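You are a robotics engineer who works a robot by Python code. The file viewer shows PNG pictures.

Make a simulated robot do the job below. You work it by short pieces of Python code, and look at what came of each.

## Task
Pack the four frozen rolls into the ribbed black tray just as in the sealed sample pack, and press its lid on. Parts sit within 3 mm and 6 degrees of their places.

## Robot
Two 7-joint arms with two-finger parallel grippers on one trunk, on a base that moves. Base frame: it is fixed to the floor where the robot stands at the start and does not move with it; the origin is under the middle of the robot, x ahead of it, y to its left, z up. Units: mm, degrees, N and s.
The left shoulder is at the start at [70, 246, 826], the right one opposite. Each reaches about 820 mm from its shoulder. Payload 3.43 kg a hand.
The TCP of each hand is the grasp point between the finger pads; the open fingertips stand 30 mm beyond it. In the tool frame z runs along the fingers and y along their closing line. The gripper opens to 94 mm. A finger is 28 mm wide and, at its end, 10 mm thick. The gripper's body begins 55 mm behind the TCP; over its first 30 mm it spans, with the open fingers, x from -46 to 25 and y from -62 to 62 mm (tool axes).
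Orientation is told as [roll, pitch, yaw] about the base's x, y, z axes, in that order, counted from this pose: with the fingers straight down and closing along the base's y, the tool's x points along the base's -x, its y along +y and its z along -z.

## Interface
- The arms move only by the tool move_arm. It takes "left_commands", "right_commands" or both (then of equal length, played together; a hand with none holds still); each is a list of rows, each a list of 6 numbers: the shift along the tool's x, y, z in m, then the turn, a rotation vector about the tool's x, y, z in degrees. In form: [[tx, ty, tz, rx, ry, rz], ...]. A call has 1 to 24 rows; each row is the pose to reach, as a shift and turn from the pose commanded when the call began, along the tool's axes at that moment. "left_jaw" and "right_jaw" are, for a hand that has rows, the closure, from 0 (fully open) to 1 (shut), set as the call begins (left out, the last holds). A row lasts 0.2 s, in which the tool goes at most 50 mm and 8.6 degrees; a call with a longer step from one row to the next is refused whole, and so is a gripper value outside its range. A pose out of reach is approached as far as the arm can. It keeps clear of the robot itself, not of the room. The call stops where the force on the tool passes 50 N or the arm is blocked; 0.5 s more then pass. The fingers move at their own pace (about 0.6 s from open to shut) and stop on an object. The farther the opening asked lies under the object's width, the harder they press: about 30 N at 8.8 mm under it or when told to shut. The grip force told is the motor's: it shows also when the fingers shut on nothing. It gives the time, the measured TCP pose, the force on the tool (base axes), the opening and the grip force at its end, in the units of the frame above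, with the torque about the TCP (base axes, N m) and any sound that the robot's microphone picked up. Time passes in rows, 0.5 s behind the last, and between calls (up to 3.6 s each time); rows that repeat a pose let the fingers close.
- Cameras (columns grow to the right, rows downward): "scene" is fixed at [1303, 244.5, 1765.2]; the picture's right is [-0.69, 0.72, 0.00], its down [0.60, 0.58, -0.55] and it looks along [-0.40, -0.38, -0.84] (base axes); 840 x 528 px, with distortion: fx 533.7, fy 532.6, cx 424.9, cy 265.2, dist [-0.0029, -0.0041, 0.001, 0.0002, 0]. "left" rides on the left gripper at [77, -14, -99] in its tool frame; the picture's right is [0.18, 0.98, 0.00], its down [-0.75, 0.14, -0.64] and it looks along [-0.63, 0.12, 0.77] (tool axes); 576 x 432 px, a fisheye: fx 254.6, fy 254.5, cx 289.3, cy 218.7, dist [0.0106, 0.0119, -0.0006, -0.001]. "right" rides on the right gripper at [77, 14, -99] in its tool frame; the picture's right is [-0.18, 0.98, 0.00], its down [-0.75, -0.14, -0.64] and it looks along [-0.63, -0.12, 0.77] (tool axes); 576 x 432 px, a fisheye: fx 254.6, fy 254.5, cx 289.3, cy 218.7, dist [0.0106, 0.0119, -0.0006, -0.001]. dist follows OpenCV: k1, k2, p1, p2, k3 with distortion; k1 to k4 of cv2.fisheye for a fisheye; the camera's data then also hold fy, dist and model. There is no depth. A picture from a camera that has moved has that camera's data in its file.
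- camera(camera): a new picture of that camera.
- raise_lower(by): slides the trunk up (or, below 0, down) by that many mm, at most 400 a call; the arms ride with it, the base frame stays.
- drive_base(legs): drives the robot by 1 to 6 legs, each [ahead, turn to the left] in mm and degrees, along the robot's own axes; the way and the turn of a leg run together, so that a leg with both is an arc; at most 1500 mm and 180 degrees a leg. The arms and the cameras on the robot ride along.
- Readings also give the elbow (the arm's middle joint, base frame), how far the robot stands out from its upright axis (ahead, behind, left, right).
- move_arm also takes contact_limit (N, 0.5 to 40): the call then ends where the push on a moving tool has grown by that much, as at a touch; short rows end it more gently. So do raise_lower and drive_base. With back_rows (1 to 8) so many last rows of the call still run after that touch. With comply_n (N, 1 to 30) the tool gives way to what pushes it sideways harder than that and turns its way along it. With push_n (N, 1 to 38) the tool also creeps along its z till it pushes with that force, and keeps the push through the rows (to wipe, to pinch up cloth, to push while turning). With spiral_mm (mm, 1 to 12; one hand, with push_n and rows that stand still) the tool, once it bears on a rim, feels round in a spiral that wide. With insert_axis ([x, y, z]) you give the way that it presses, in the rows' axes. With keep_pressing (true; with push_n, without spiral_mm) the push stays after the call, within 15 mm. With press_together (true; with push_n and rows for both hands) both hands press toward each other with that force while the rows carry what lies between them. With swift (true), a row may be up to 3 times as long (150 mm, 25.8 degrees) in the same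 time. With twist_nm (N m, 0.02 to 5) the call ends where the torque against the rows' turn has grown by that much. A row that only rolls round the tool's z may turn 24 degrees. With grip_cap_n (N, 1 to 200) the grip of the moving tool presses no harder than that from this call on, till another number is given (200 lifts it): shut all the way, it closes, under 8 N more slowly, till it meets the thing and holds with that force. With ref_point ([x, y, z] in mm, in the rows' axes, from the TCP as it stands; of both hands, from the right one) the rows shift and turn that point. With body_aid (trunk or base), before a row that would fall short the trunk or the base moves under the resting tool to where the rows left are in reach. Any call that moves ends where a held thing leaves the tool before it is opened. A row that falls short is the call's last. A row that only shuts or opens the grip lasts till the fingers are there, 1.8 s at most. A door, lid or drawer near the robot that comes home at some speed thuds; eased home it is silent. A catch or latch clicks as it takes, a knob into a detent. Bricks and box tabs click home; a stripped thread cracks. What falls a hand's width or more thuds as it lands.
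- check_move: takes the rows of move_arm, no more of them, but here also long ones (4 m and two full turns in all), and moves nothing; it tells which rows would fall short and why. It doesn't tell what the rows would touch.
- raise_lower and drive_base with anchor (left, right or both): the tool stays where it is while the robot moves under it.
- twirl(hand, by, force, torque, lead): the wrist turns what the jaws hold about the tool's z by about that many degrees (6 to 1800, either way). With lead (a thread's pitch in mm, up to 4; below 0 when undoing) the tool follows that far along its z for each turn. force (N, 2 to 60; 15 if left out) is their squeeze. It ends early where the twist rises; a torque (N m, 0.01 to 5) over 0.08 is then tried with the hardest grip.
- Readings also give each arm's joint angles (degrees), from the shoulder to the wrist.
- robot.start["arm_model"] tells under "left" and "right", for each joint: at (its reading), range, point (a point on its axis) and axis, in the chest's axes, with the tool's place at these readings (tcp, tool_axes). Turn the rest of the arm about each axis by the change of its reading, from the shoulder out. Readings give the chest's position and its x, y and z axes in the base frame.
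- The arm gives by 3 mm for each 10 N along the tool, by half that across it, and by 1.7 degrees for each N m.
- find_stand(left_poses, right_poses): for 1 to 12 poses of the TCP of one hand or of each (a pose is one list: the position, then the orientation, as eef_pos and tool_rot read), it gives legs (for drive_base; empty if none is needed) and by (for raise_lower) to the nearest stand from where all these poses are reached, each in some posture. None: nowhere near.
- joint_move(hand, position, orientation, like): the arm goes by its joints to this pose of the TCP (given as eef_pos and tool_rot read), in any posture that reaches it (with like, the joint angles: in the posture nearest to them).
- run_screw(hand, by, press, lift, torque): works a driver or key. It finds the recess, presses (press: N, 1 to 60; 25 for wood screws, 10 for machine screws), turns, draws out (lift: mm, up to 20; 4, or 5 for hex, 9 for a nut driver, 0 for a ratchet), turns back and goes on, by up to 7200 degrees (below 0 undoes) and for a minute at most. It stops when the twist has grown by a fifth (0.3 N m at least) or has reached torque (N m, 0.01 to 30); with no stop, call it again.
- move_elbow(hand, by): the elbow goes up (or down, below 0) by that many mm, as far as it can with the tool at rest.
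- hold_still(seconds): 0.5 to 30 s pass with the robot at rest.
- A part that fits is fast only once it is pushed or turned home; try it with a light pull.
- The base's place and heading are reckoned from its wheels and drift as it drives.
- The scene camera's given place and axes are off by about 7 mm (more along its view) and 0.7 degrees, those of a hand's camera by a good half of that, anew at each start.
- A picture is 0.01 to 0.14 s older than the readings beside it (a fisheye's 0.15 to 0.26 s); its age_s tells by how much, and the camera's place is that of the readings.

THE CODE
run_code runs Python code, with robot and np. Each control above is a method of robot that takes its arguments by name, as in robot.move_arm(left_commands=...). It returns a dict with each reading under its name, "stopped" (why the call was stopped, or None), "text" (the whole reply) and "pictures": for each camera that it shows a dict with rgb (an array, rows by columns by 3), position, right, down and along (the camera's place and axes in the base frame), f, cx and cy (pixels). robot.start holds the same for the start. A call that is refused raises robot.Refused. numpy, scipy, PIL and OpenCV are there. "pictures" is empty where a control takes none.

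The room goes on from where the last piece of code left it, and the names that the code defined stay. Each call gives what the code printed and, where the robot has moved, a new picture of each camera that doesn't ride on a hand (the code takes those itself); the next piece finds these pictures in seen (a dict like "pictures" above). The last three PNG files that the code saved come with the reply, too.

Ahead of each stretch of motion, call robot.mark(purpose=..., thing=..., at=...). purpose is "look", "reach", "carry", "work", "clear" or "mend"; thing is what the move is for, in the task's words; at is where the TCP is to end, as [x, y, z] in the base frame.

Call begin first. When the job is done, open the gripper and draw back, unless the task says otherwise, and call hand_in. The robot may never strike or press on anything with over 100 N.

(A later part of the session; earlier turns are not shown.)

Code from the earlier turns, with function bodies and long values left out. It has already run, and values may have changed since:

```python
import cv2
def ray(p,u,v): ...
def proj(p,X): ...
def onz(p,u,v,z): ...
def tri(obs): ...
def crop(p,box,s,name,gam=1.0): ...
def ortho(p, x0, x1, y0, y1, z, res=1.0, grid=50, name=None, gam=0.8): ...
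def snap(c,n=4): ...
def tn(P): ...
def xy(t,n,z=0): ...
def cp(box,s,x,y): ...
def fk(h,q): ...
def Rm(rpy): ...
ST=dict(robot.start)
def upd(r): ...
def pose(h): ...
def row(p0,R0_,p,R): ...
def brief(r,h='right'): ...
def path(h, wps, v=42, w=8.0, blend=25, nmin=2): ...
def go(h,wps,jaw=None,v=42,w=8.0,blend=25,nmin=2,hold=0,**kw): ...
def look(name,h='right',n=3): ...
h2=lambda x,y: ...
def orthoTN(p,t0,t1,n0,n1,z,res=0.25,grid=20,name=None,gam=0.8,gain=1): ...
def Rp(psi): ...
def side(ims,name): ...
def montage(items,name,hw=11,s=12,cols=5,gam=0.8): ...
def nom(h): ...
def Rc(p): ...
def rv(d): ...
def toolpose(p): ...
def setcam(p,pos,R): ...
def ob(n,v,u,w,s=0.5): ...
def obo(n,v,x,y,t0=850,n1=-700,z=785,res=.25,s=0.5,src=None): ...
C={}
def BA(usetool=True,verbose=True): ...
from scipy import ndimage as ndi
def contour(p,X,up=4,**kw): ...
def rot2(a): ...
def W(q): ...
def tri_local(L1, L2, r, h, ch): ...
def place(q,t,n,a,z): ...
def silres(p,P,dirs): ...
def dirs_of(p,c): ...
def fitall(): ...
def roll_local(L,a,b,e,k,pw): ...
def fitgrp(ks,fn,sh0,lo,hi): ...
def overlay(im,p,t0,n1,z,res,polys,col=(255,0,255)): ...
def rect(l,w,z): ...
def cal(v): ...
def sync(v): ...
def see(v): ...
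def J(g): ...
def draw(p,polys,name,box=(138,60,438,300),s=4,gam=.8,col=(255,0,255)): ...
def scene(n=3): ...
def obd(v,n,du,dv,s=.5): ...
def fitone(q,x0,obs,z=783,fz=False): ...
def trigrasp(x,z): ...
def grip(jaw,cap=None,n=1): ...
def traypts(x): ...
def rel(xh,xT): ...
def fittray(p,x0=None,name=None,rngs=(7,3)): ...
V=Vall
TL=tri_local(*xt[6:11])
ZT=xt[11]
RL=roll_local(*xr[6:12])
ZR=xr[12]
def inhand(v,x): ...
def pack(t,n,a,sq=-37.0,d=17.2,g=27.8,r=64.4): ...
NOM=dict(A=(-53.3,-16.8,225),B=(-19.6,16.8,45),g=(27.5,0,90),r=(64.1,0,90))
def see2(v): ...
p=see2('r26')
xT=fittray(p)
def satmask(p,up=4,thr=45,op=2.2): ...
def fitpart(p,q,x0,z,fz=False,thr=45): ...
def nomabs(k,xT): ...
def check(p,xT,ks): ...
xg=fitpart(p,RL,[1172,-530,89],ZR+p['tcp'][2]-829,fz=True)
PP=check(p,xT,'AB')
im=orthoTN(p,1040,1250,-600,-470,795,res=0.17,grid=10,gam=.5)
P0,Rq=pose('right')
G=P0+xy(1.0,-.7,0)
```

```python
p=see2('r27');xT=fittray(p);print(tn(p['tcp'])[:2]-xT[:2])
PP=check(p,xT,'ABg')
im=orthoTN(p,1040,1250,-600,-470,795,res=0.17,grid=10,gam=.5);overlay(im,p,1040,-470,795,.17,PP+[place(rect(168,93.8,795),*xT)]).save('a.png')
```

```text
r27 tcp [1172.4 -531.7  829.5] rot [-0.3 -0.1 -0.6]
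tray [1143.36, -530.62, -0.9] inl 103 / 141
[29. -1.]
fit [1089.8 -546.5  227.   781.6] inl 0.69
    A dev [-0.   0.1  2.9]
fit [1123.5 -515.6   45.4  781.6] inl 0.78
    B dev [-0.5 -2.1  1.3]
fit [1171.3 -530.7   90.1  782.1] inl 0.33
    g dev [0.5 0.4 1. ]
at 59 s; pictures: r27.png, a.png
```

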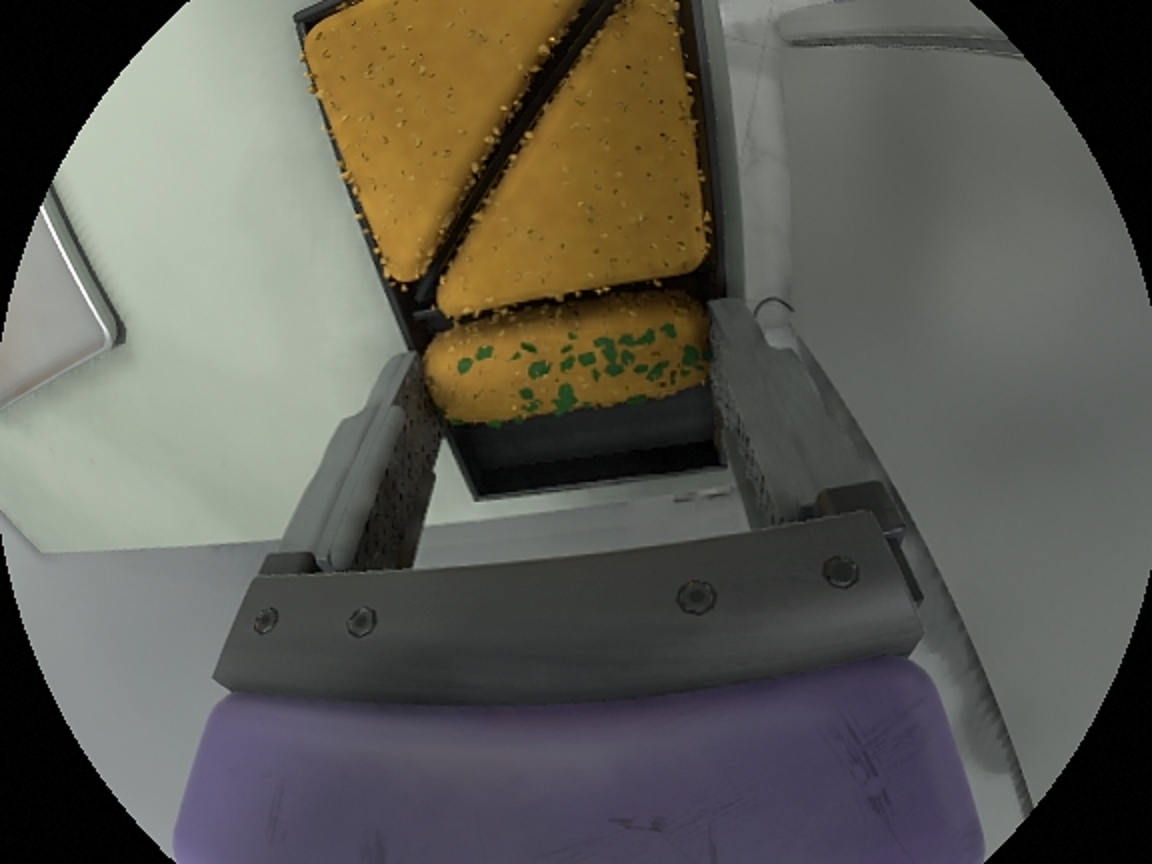

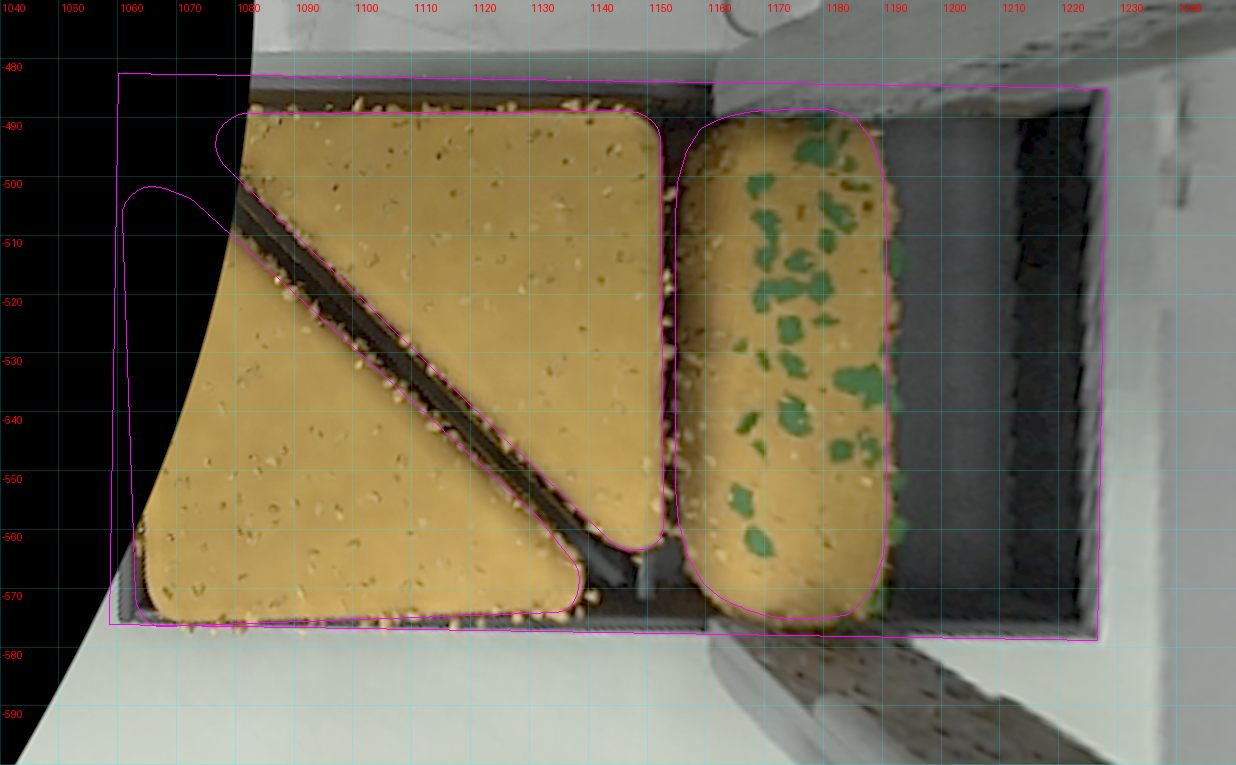

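```python
P0,Rq=pose('right')
robot.mark(purpose='clear',thing='green-flecked roll',at=list(P0+[0,0,38]))
grip(J(88))
p=see2('r28');xT=fittray(p);PP=check(p,xT,'ABg')
G=xy(1069.8,-862.7,829.5)
robot.mark(purpose='reach',thing='red-flecked roll',at=list(G))
go('right',[(P0+xy(0,-1,38),Rp(1)),(G+xy(5,20,42),Rp(92)),(G+[0,0,24],Rp(99))],jaw=J(92),v=42,w=8.3,blend=18)
p=see2('r29');xr_=fitpart(p,RL,[1069.8,-862.7,9],ZR);draw(p,[place(RL,*xr_)],'a.png')
```

```text
t 59.4 stop None pos [1280.6, -124.5, 830.7] rot [-0.3, -0.1, 18.3] F [0.2, -0.1, 0.3] M [0.01, 0.0, 0.0] gap 89.7 grip 0.1 q [120.6, 18.1, 32.4, 82.8, -29.6, -64.2, 37.4] elbow [1039.8, -278.0, 1196.7]
  > right joints allow a turn about the tool's z of: [180.0, -230.0]
r28 tcp [1172.8 -530.2  830.1] rot [-0.3 -0.1 -0.6]
tray [1146.02, -529.34, -1.35] inl 94 / 157
fit [1091.5 -546.   227.3  781.6] inl 0.75
    A dev [-0.8 -1.2  3.6]
fit [1124.8 -514.2   45.2  781.6] inl 0.71
    B dev [-2.  -2.2  1.5]
fit [1172.1 -530.1   90.   782.1] inl 0.37
    g dev [-1.4 -0.1  1.3]
t 62.7 stop None pos [1291.2, -470.5, 852.0] rot [-0.1, -0.2, 118.0] F [0.5, 0.4, 0.0] M [0.01, 0.02, 0.01] gap 89.7 grip 0.1 q [112.8, 57.4, 44.9, 62.1, -40.6, -88.0, -92.5] elbow [969.1, -443.3, 1123.3]
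  > right joints allow a turn about the tool's z of: [300.0, -80.0]
r29 tcp [1070.2 -862.5  851.8] rot [-0.1 -0.1 99.1]
fit [1070.5 -863.7    9.7  782.1] inl 0.59
at 63 s; pictures: scene, r28.png, r29.png, a.png
```

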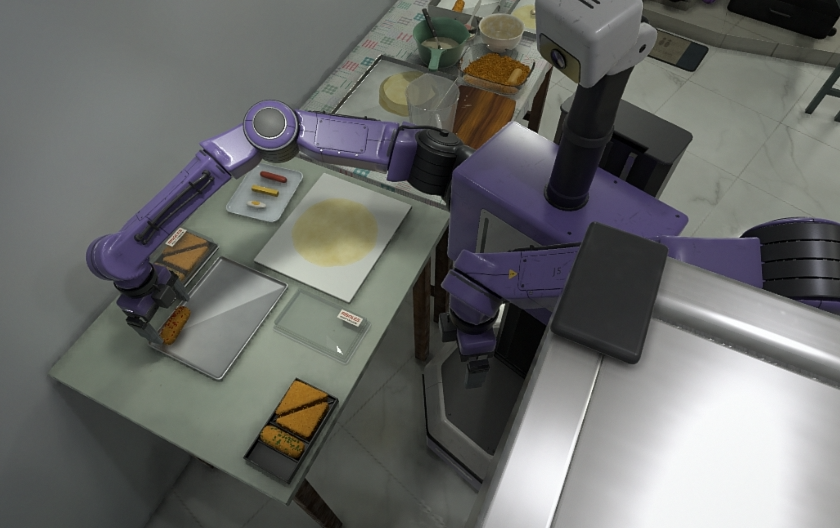

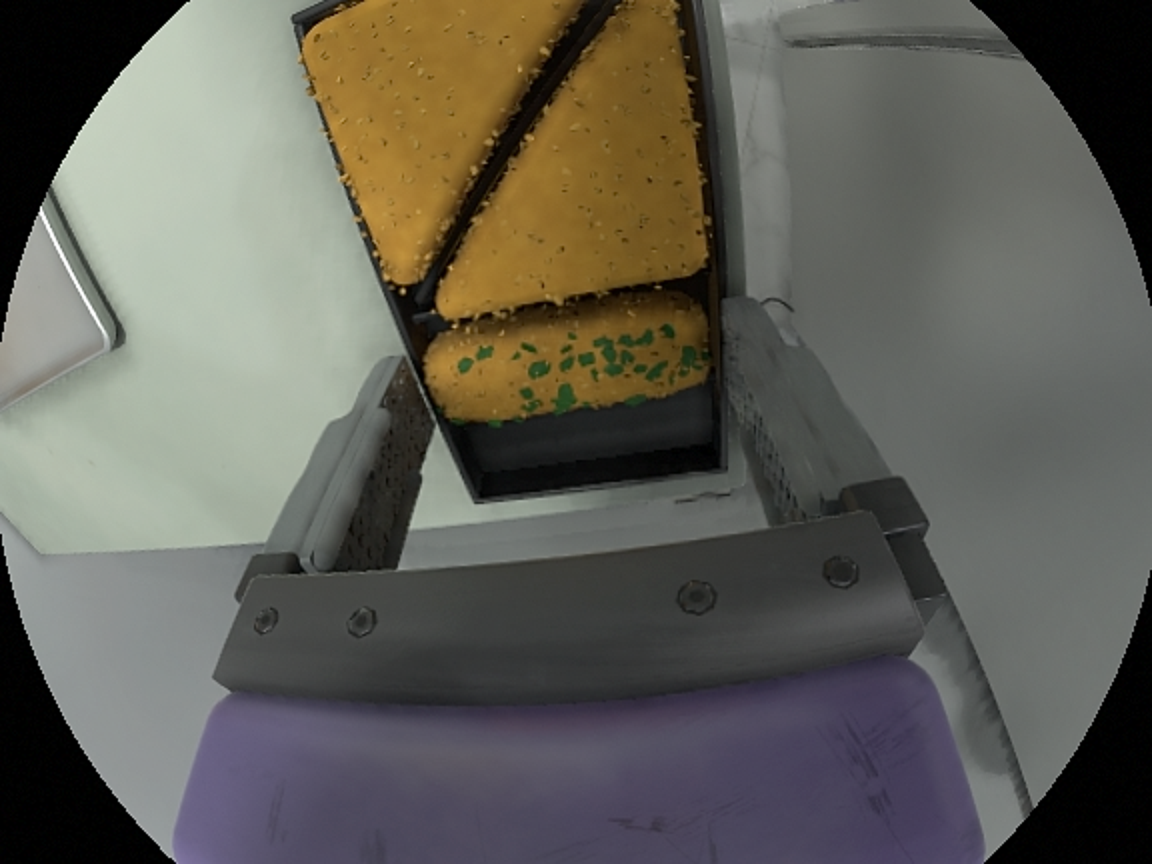

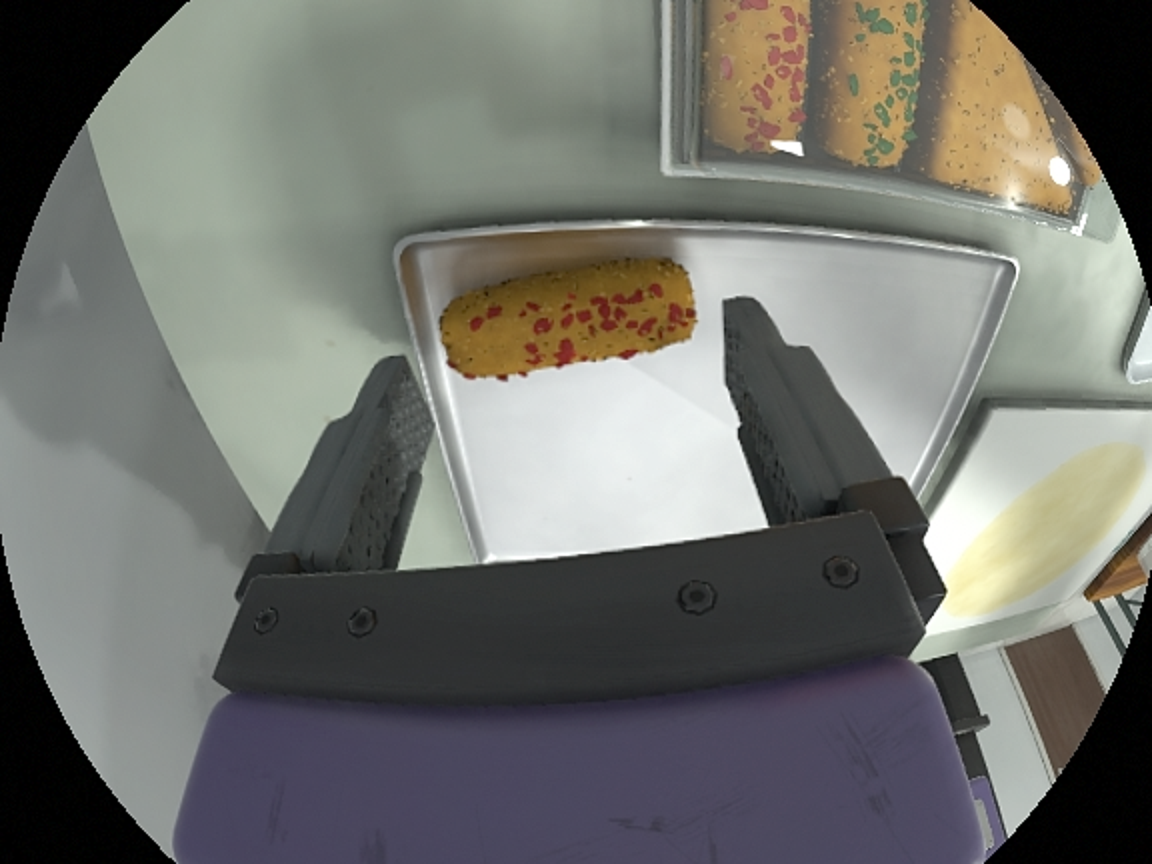

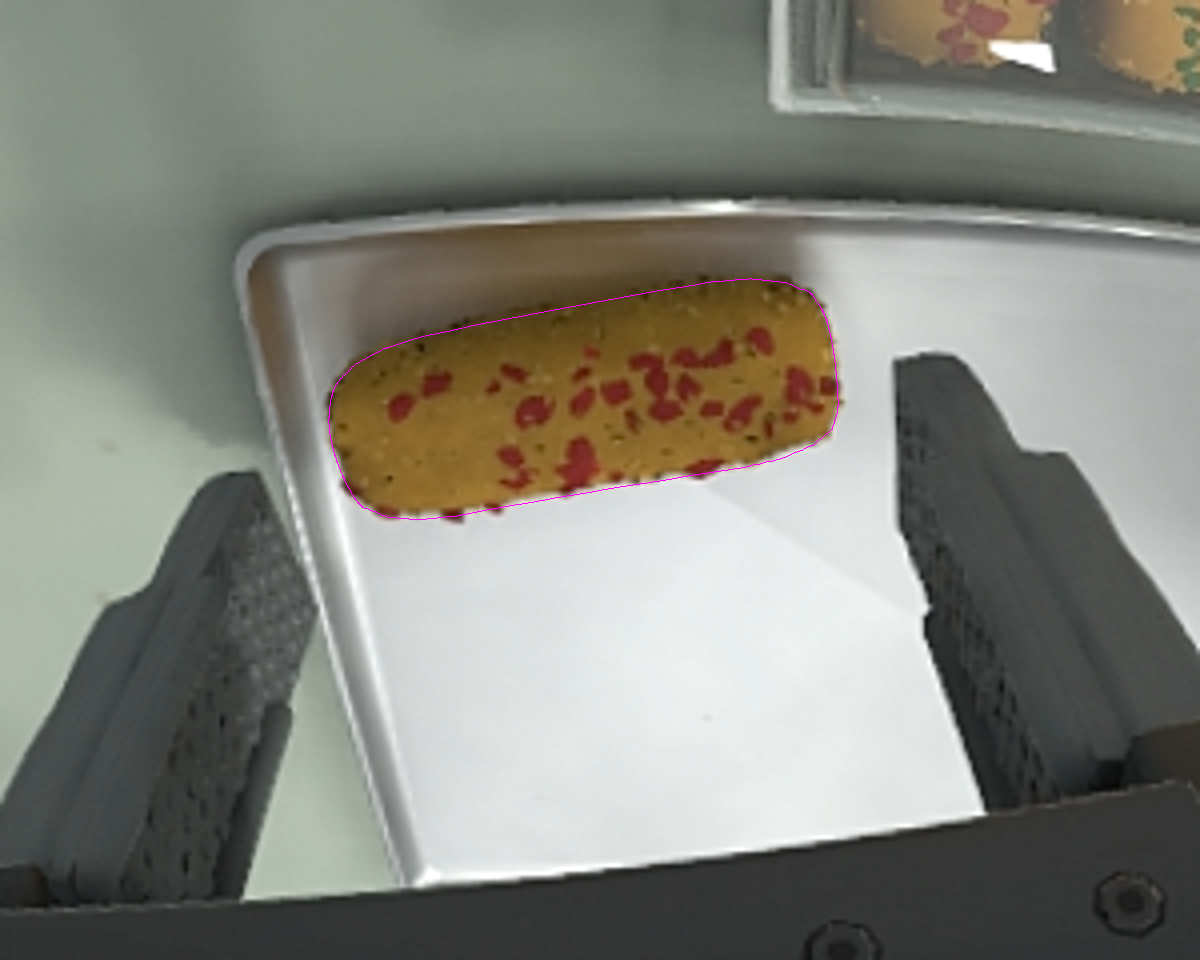

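```python
S2=scene()
G=xy(xr_[0],xr_[1]+.3,829.5)
r=go('right',[(G,Rp(99.4))],jaw=0,v=10,contact_limit=6)
p=see2('r30');x_=fitpart(p,RL,xr_,ZR);inhand('r30',x_)
if r['stopped'] is None and np.linalg.norm(x_[:2]-tn(p['tcp'])[:2])<3:
    r=grip(1,12);p=see2('r31');x_=fitpart(p,RL,xr_,ZR);inhand('r31',x_)
draw(p,[place(RL,*x_)],'a.png')
```

```text
t 64.2 stop None pos [1291.0, -472.0, 829.1] rot [-0.1, -0.1, 118.0] F [-0.1, 0.5, 0.0] M [-0.01, 0.04, -0.02] gap 94.0 grip 0.0 q [108.8, 57.3, 46.9, 61.0, -42.2, -85.5, -93.7] elbow [972.9, -442.7, 1109.4]
  > right joints allow a turn about the tool's z of: [300.0, -80.0]
r30 tcp [1070.2 -864.   828.9] rot [-0.1 -0.1 99.2]
fit [1069.  -863.3    8.3  782.1] inl 0.42
r30 in tool [-0.8  1.2 46.8] -90.9
t 65.4 stop None pos [1291.2, -472.4, 829.4] rot [-0.1, -0.2, 118.0] F [0.3, 0.4, -0.4] M [-0.01, 0.01, 0.01] gap 81.9 grip 11.0 q [108.7, 57.2, 46.9, 60.8, -42.0, -85.6, -93.9] elbow [974.0, -441.4, 1113.6]
  > right joints allow a turn about the tool's z of: [300.0, -80.0]
r31 tcp [1070.3 -864.4  829.2] rot [-0.1 -0.1 99.2]
fit [1067.9 -864.2    9.6  782.1] inl 0.32
r31 in tool [-0.4  2.4 47.2] -89.6
at 65 s; pictures: scene, r30.png, r31.png, a.png
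```

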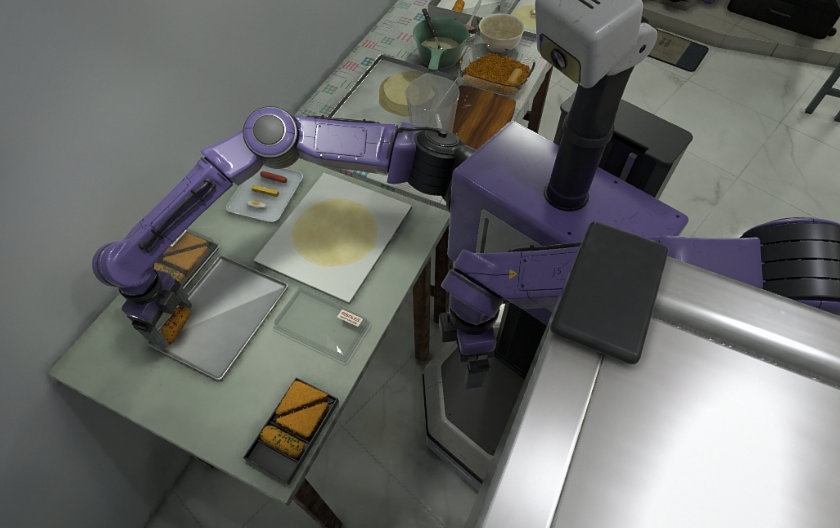

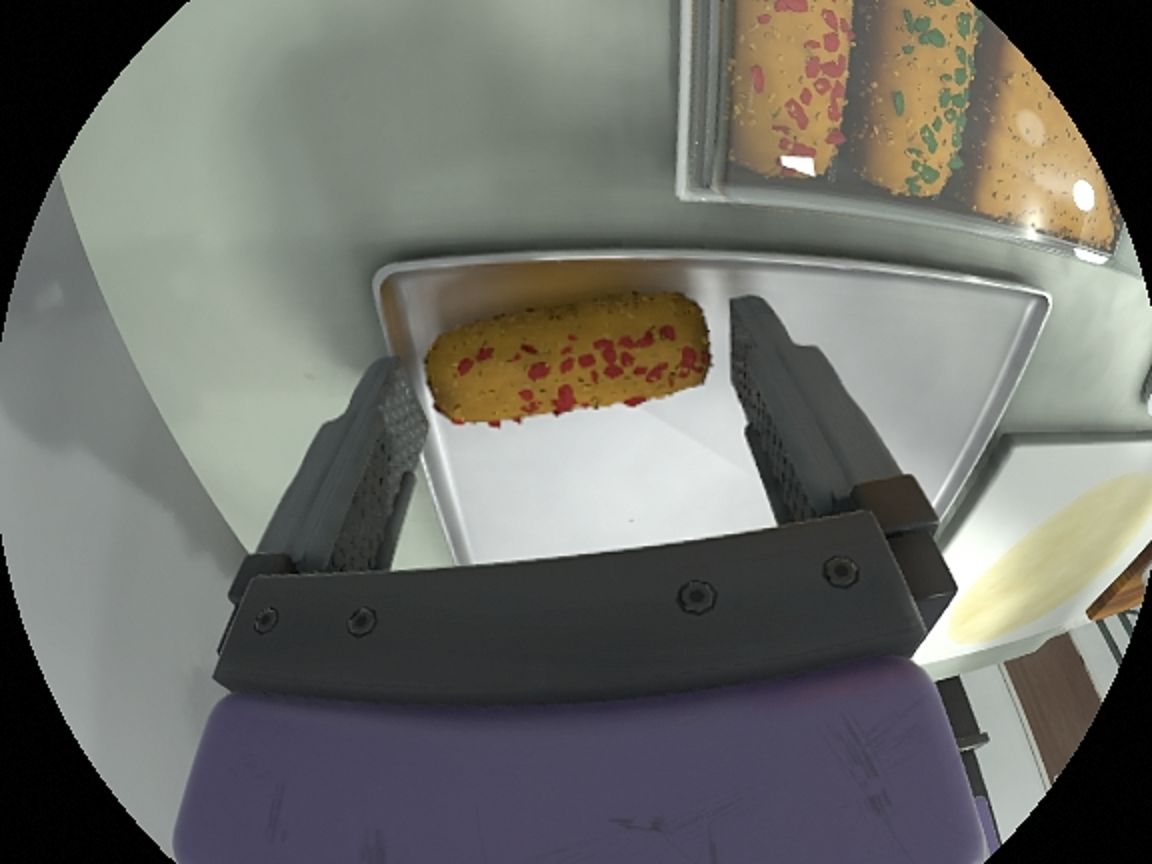

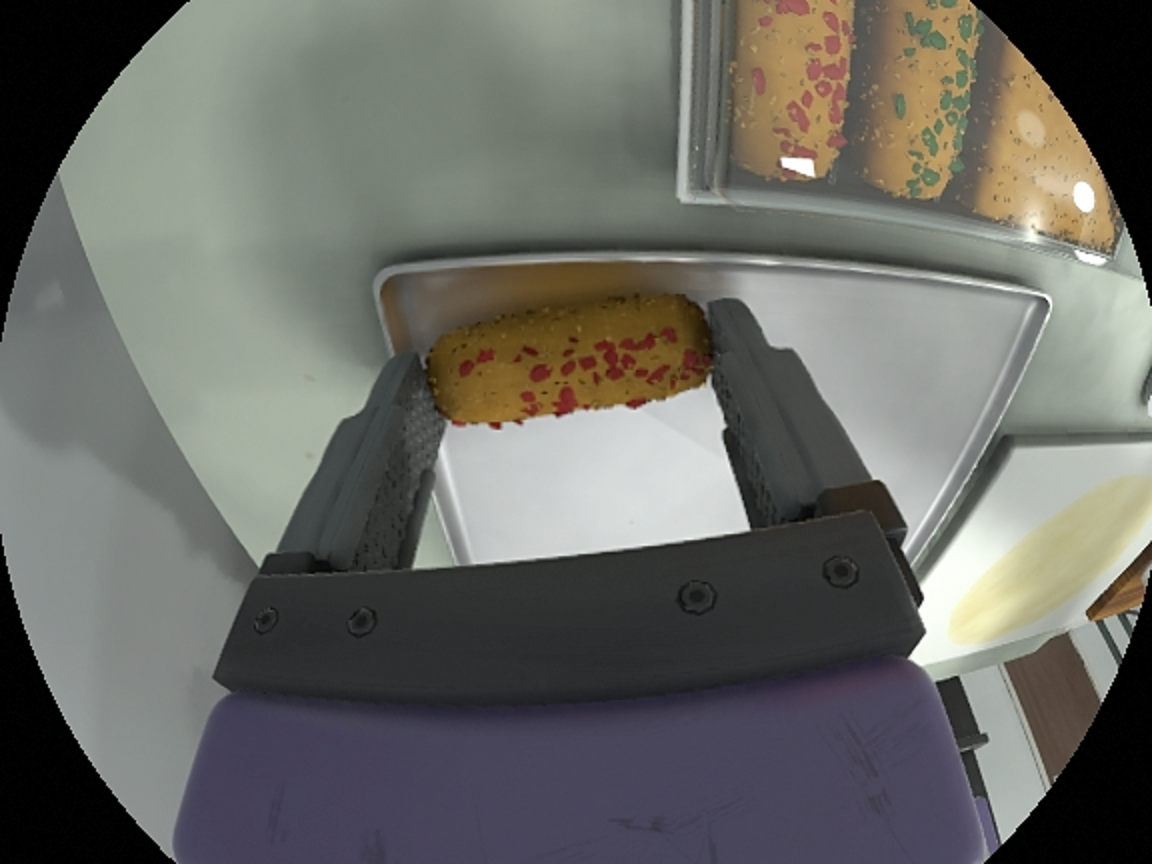

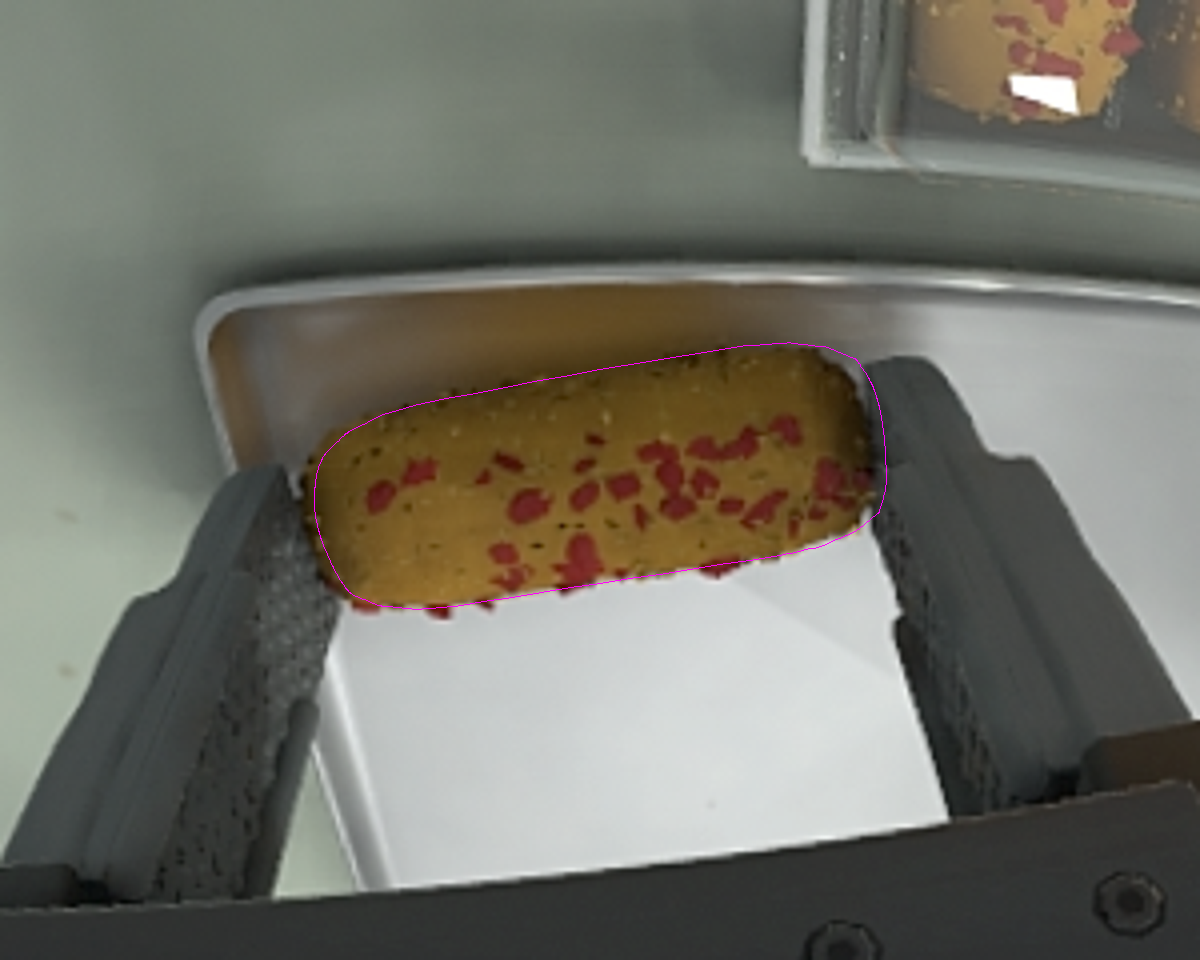

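```python
P0,Rq=pose('right');G=xy(1208.6,-531.1,829.5)
robot.mark(purpose='carry',thing='red-flecked roll',at=list(G))
r=go('right',[(P0+xy(0,3,38),Rp(97)),(G+xy(-3,-14,40),Rp(3)),(G+[0,0,21],Rp(-1))],v=36,blend=18)
TRAY=[1145,-530,-1,0]
p=see2('r32');xT=fittray(p,name='b.png');print(tn(p['tcp'])[:2]-xT[:2])
x_=fitpart(p,RL,[1209,-531,89],ZR+p['tcp'][2]-829.2);inhand('r32',x_);print('r',rel(x_,xT))
PP=check(p,xT,'Bg')
im=orthoTN(p,1060,1270,-600,-470,795,res=0.17,grid=10,gam=.5);overlay(im,p,1060,-470,795,.17,PP+[place(RL,*x_),place(rect(168,93.8,795),*xT)]).save('a.png')
```

```text
t 69.0 stop None pos [1314.4, -112.6, 851.1] rot [0.0, 0.0, 17.7] F [0.2, 0.2, -0.1] M [-0.02, 0.0, -0.04] gap 81.8 grip 10.1 q [117.6, 14.7, 34.5, 71.7, -23.5, -71.3, 35.7] elbow [1049.0, -264.6, 1184.9]
  > right joints allow a turn about the tool's z of: [170.0, -230.0]
r32 tcp [1206.9 -530.6  851. ] rot [ 0.   0.  -1.2]
tray [1182.66, -530.66, -0.65] inl 51 / 79
[24.3  0.1]
fit [1207.3 -530.    87.8  803.9] inl 0.72
r32 in tool [-0.4  0.6 47.1] 88.9
r [24.6  1.  88.4]
fit [1158.5 -516.4   48.1  781.6] inl 0.37
    B dev [-4.7 -2.8  3.8]
fit [1217.3 -532.3   87.8  782.1] inl 0.56
    g dev [ 7.1 -1.2 -1.6]
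at 69 s; pictures: scene, r32.png, b.png, a.png
```

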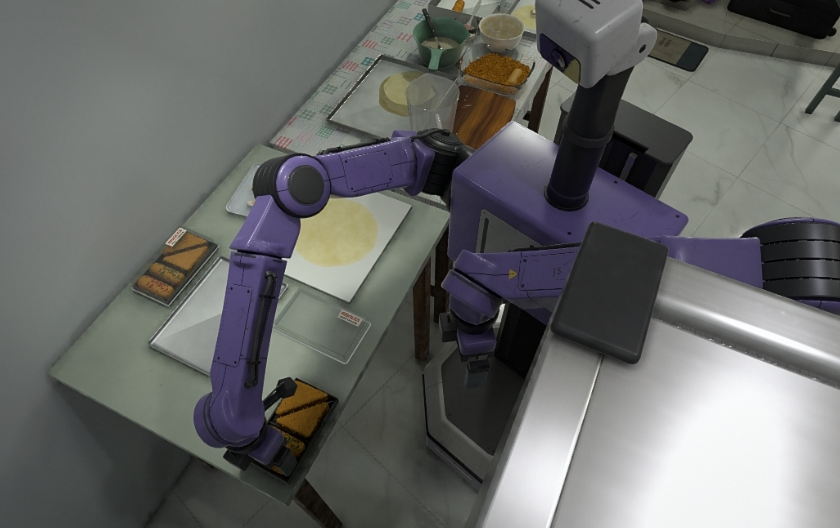

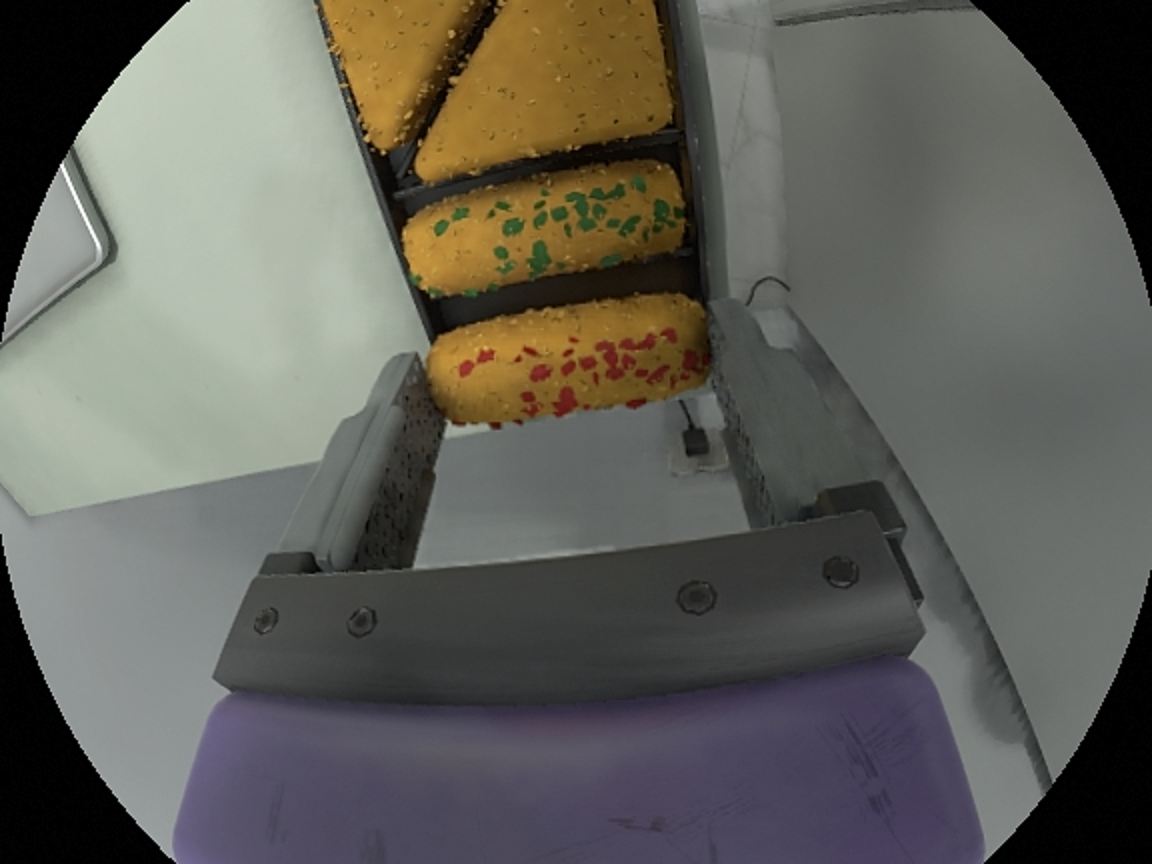

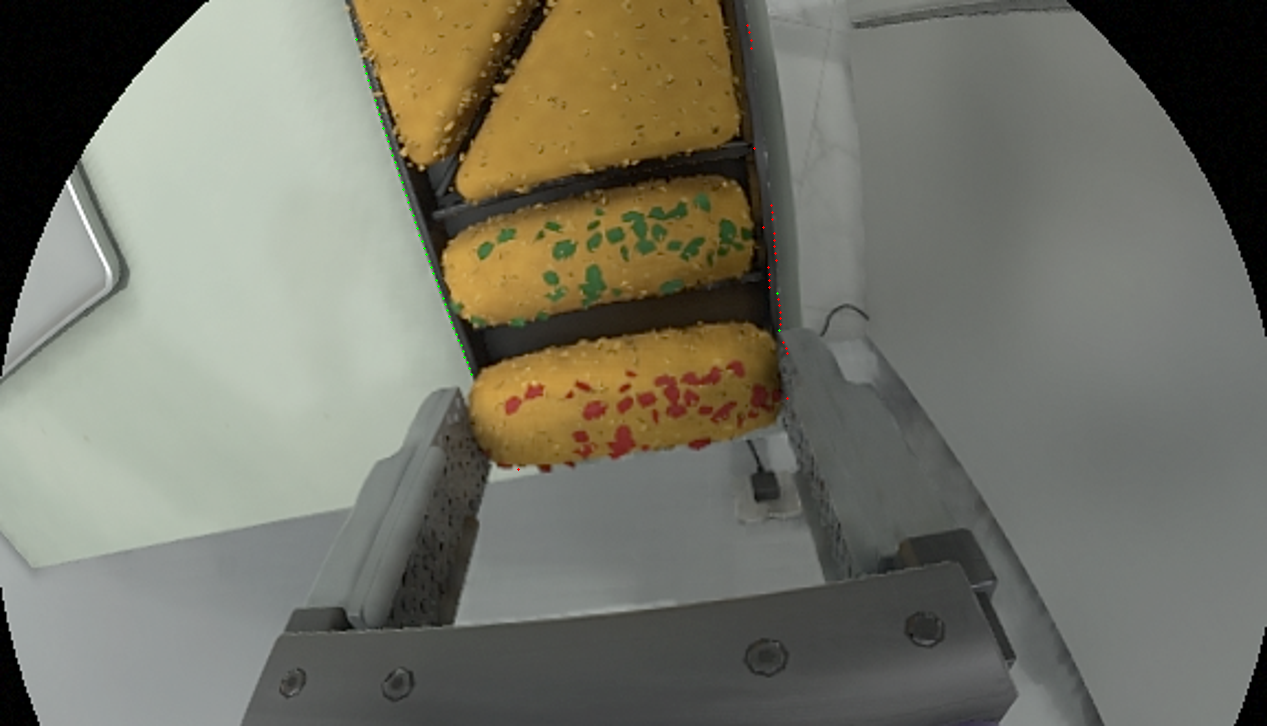

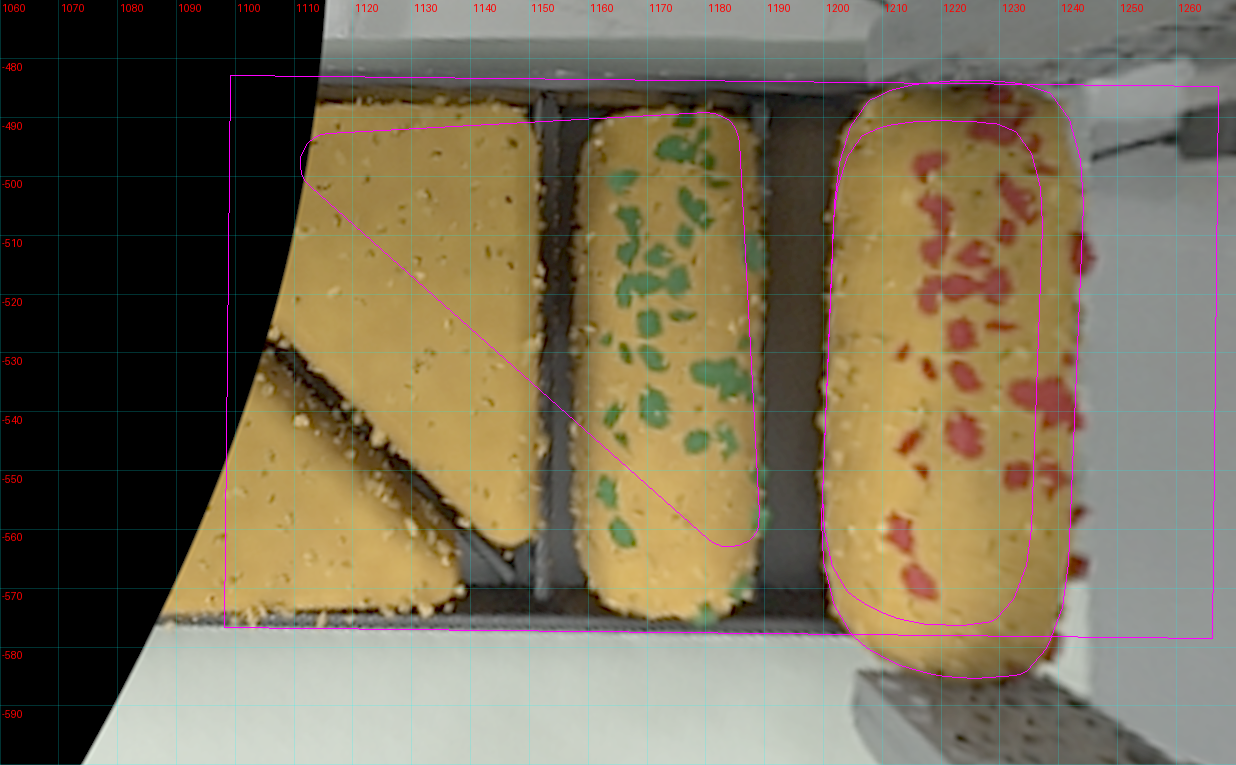

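```python
xT=np.array([1144.3,-529.8,-.8,0]);PP=check(p,xT,'ABg')
P0,Rq=pose('right');G=P0+xy(1.0,-.2,0);G[2]=829.3
r=go('right',[(G+[0,0,14],Rq),(G,Rq)],v=5,blend=2,contact_limit=4)
p=see2('r33')
im=orthoTN(p,1060,1270,-600,-470,795,res=0.17,grid=10,gam=.5,name='a.png')
```

```text
fit [1088.  -546.6  227.2  781.6] inl 0.44
    A dev [-2.8 -0.8  3. ]
fit [1125.  -514.6   45.1  781.6] inl 0.84
    B dev [ 0.1 -1.9  0.9]
fit [1174.1 -531.1   86.8  782.1] inl 0.44
    g dev [ 2.3 -0.9 -2.4]
t 70.7 stop None pos [1315.5, -113.0, 829.9] rot [0.0, 0.0, 17.8] F [-0.3, 0.1, -0.6] M [-0.04, 0.0, 0.0] gap 81.8 grip 10.6 q [115.2, 14.0, 33.8, 70.8, -24.6, -68.9, 34.7] elbow [1057.9, -260.9, 1173.6]
  > right joints allow a turn about the tool's z of: [170.0, -230.0]
r33 tcp [1208.2 -530.3  829.5] rot [ 0.1 -0.  -1.1]
at 71 s; pictures: scene, r33.png, a.png
```

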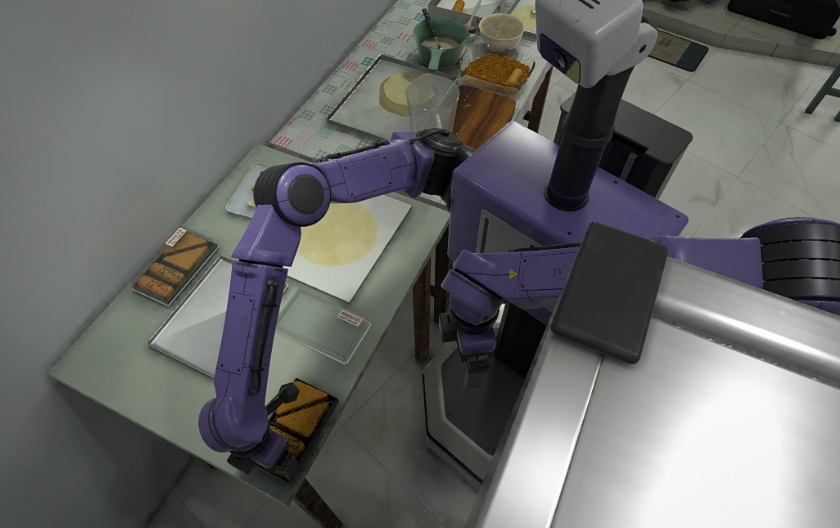

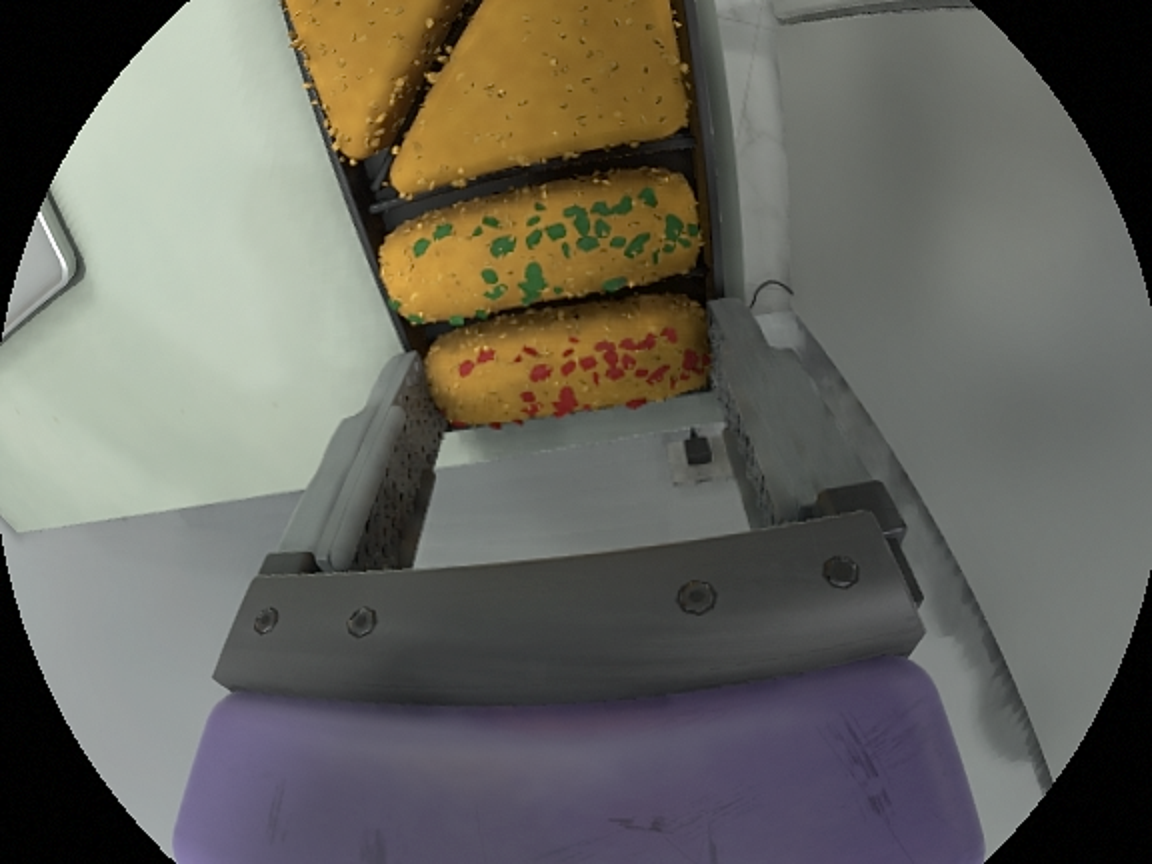

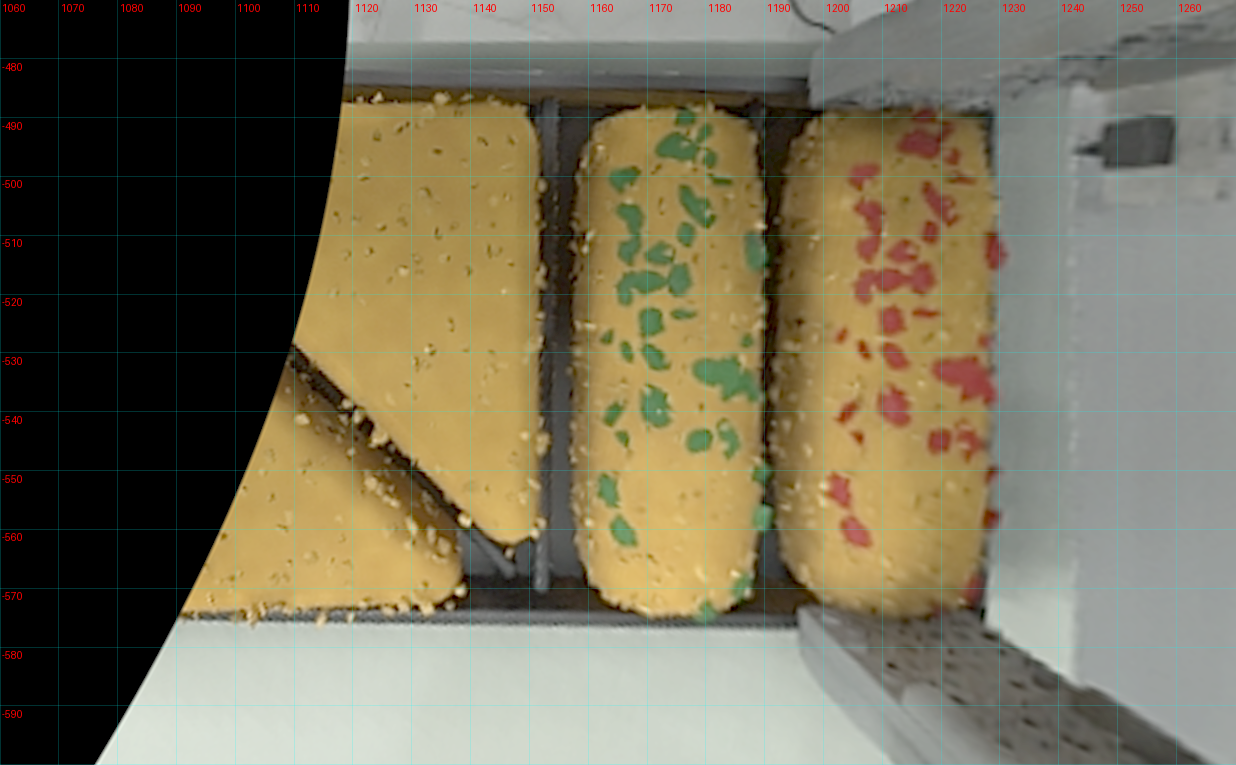

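```python
P0,Rq=pose('right')
robot.mark(purpose='clear',thing='red-flecked roll',at=list(P0+[0,0,38]))
grip(0)
robot.mark(purpose='reach',thing='lid',at=list(xy(938,-596,825)))
go('right',[(P0+xy(-1,0,35),Rp(-2)),(xy(1150,-543,890),Rp(-20))],v=32,blend=16)
TRAY=[1144.5,-529.8,-.8,0]
p=see2('r34');xT=fittray(p,name='b.png');PP=check(p,xT,'ABgr')
im=orthoTN(p,1040,1250,-600,-470,795,res=0.17,grid=10,gam=.5);overlay(im,p,1040,-470,795,.17,pack(*xT[:3],sq=-36.45,d=16.8,g=27.5,r=64.1)+[place(rect(168,93.8,795),*xT)]).save('a.png')
```

```text
t 71.2 stop None pos [1315.6, -113.2, 829.8] rot [-0.1, 0.0, 17.8] F [0.2, 0.1, -0.1] M [-0.01, 0.0, -0.03] gap 94.1 grip 0.0 q [115.2, 14.0, 33.8, 70.7, -24.6, -68.9, 34.6] elbow [1057.9, -260.9, 1173.6]
  > right joints allow a turn about the tool's z of: [170.0, -230.0]
t 72.7 stop None pos [1262.3, -142.7, 888.1] rot [0.2, -0.1, -1.2] F [-0.3, 0.6, -0.3] M [0.03, 0.0, 0.0] gap 94.1 grip 0.0 q [132.5, 19.9, 27.5, 90.3, -22.6, -66.1, 53.9] elbow [1010.3, -295.2, 1244.9]
  > right joints allow a turn about the tool's z of: [160.0, -260.0]
r34 tcp [1148.1 -543.   889. ] rot [  0.3  -0.1 -20.1]
tray [1142.05, -531.02, -2.37] inl 71 / 100
fit [1088.  -546.3  226.2  781.6] inl 0.66
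    A dev [-0.1 -0.7  3.6]
fit [1121.8 -515.3   43.8  781.6] inl 0.68
    B dev [-1.2 -2.   1.1]
fit [1170.3 -533.    88.4  782.1] inl 0.49
    g dev [ 0.8 -0.8  0.7]
fit [1206.5 -534.    89.3  782.1] inl 0.47
    r dev [ 0.5 -0.3  1.7]
at 73 s; pictures: scene, r34.png, b.png, a.png
```

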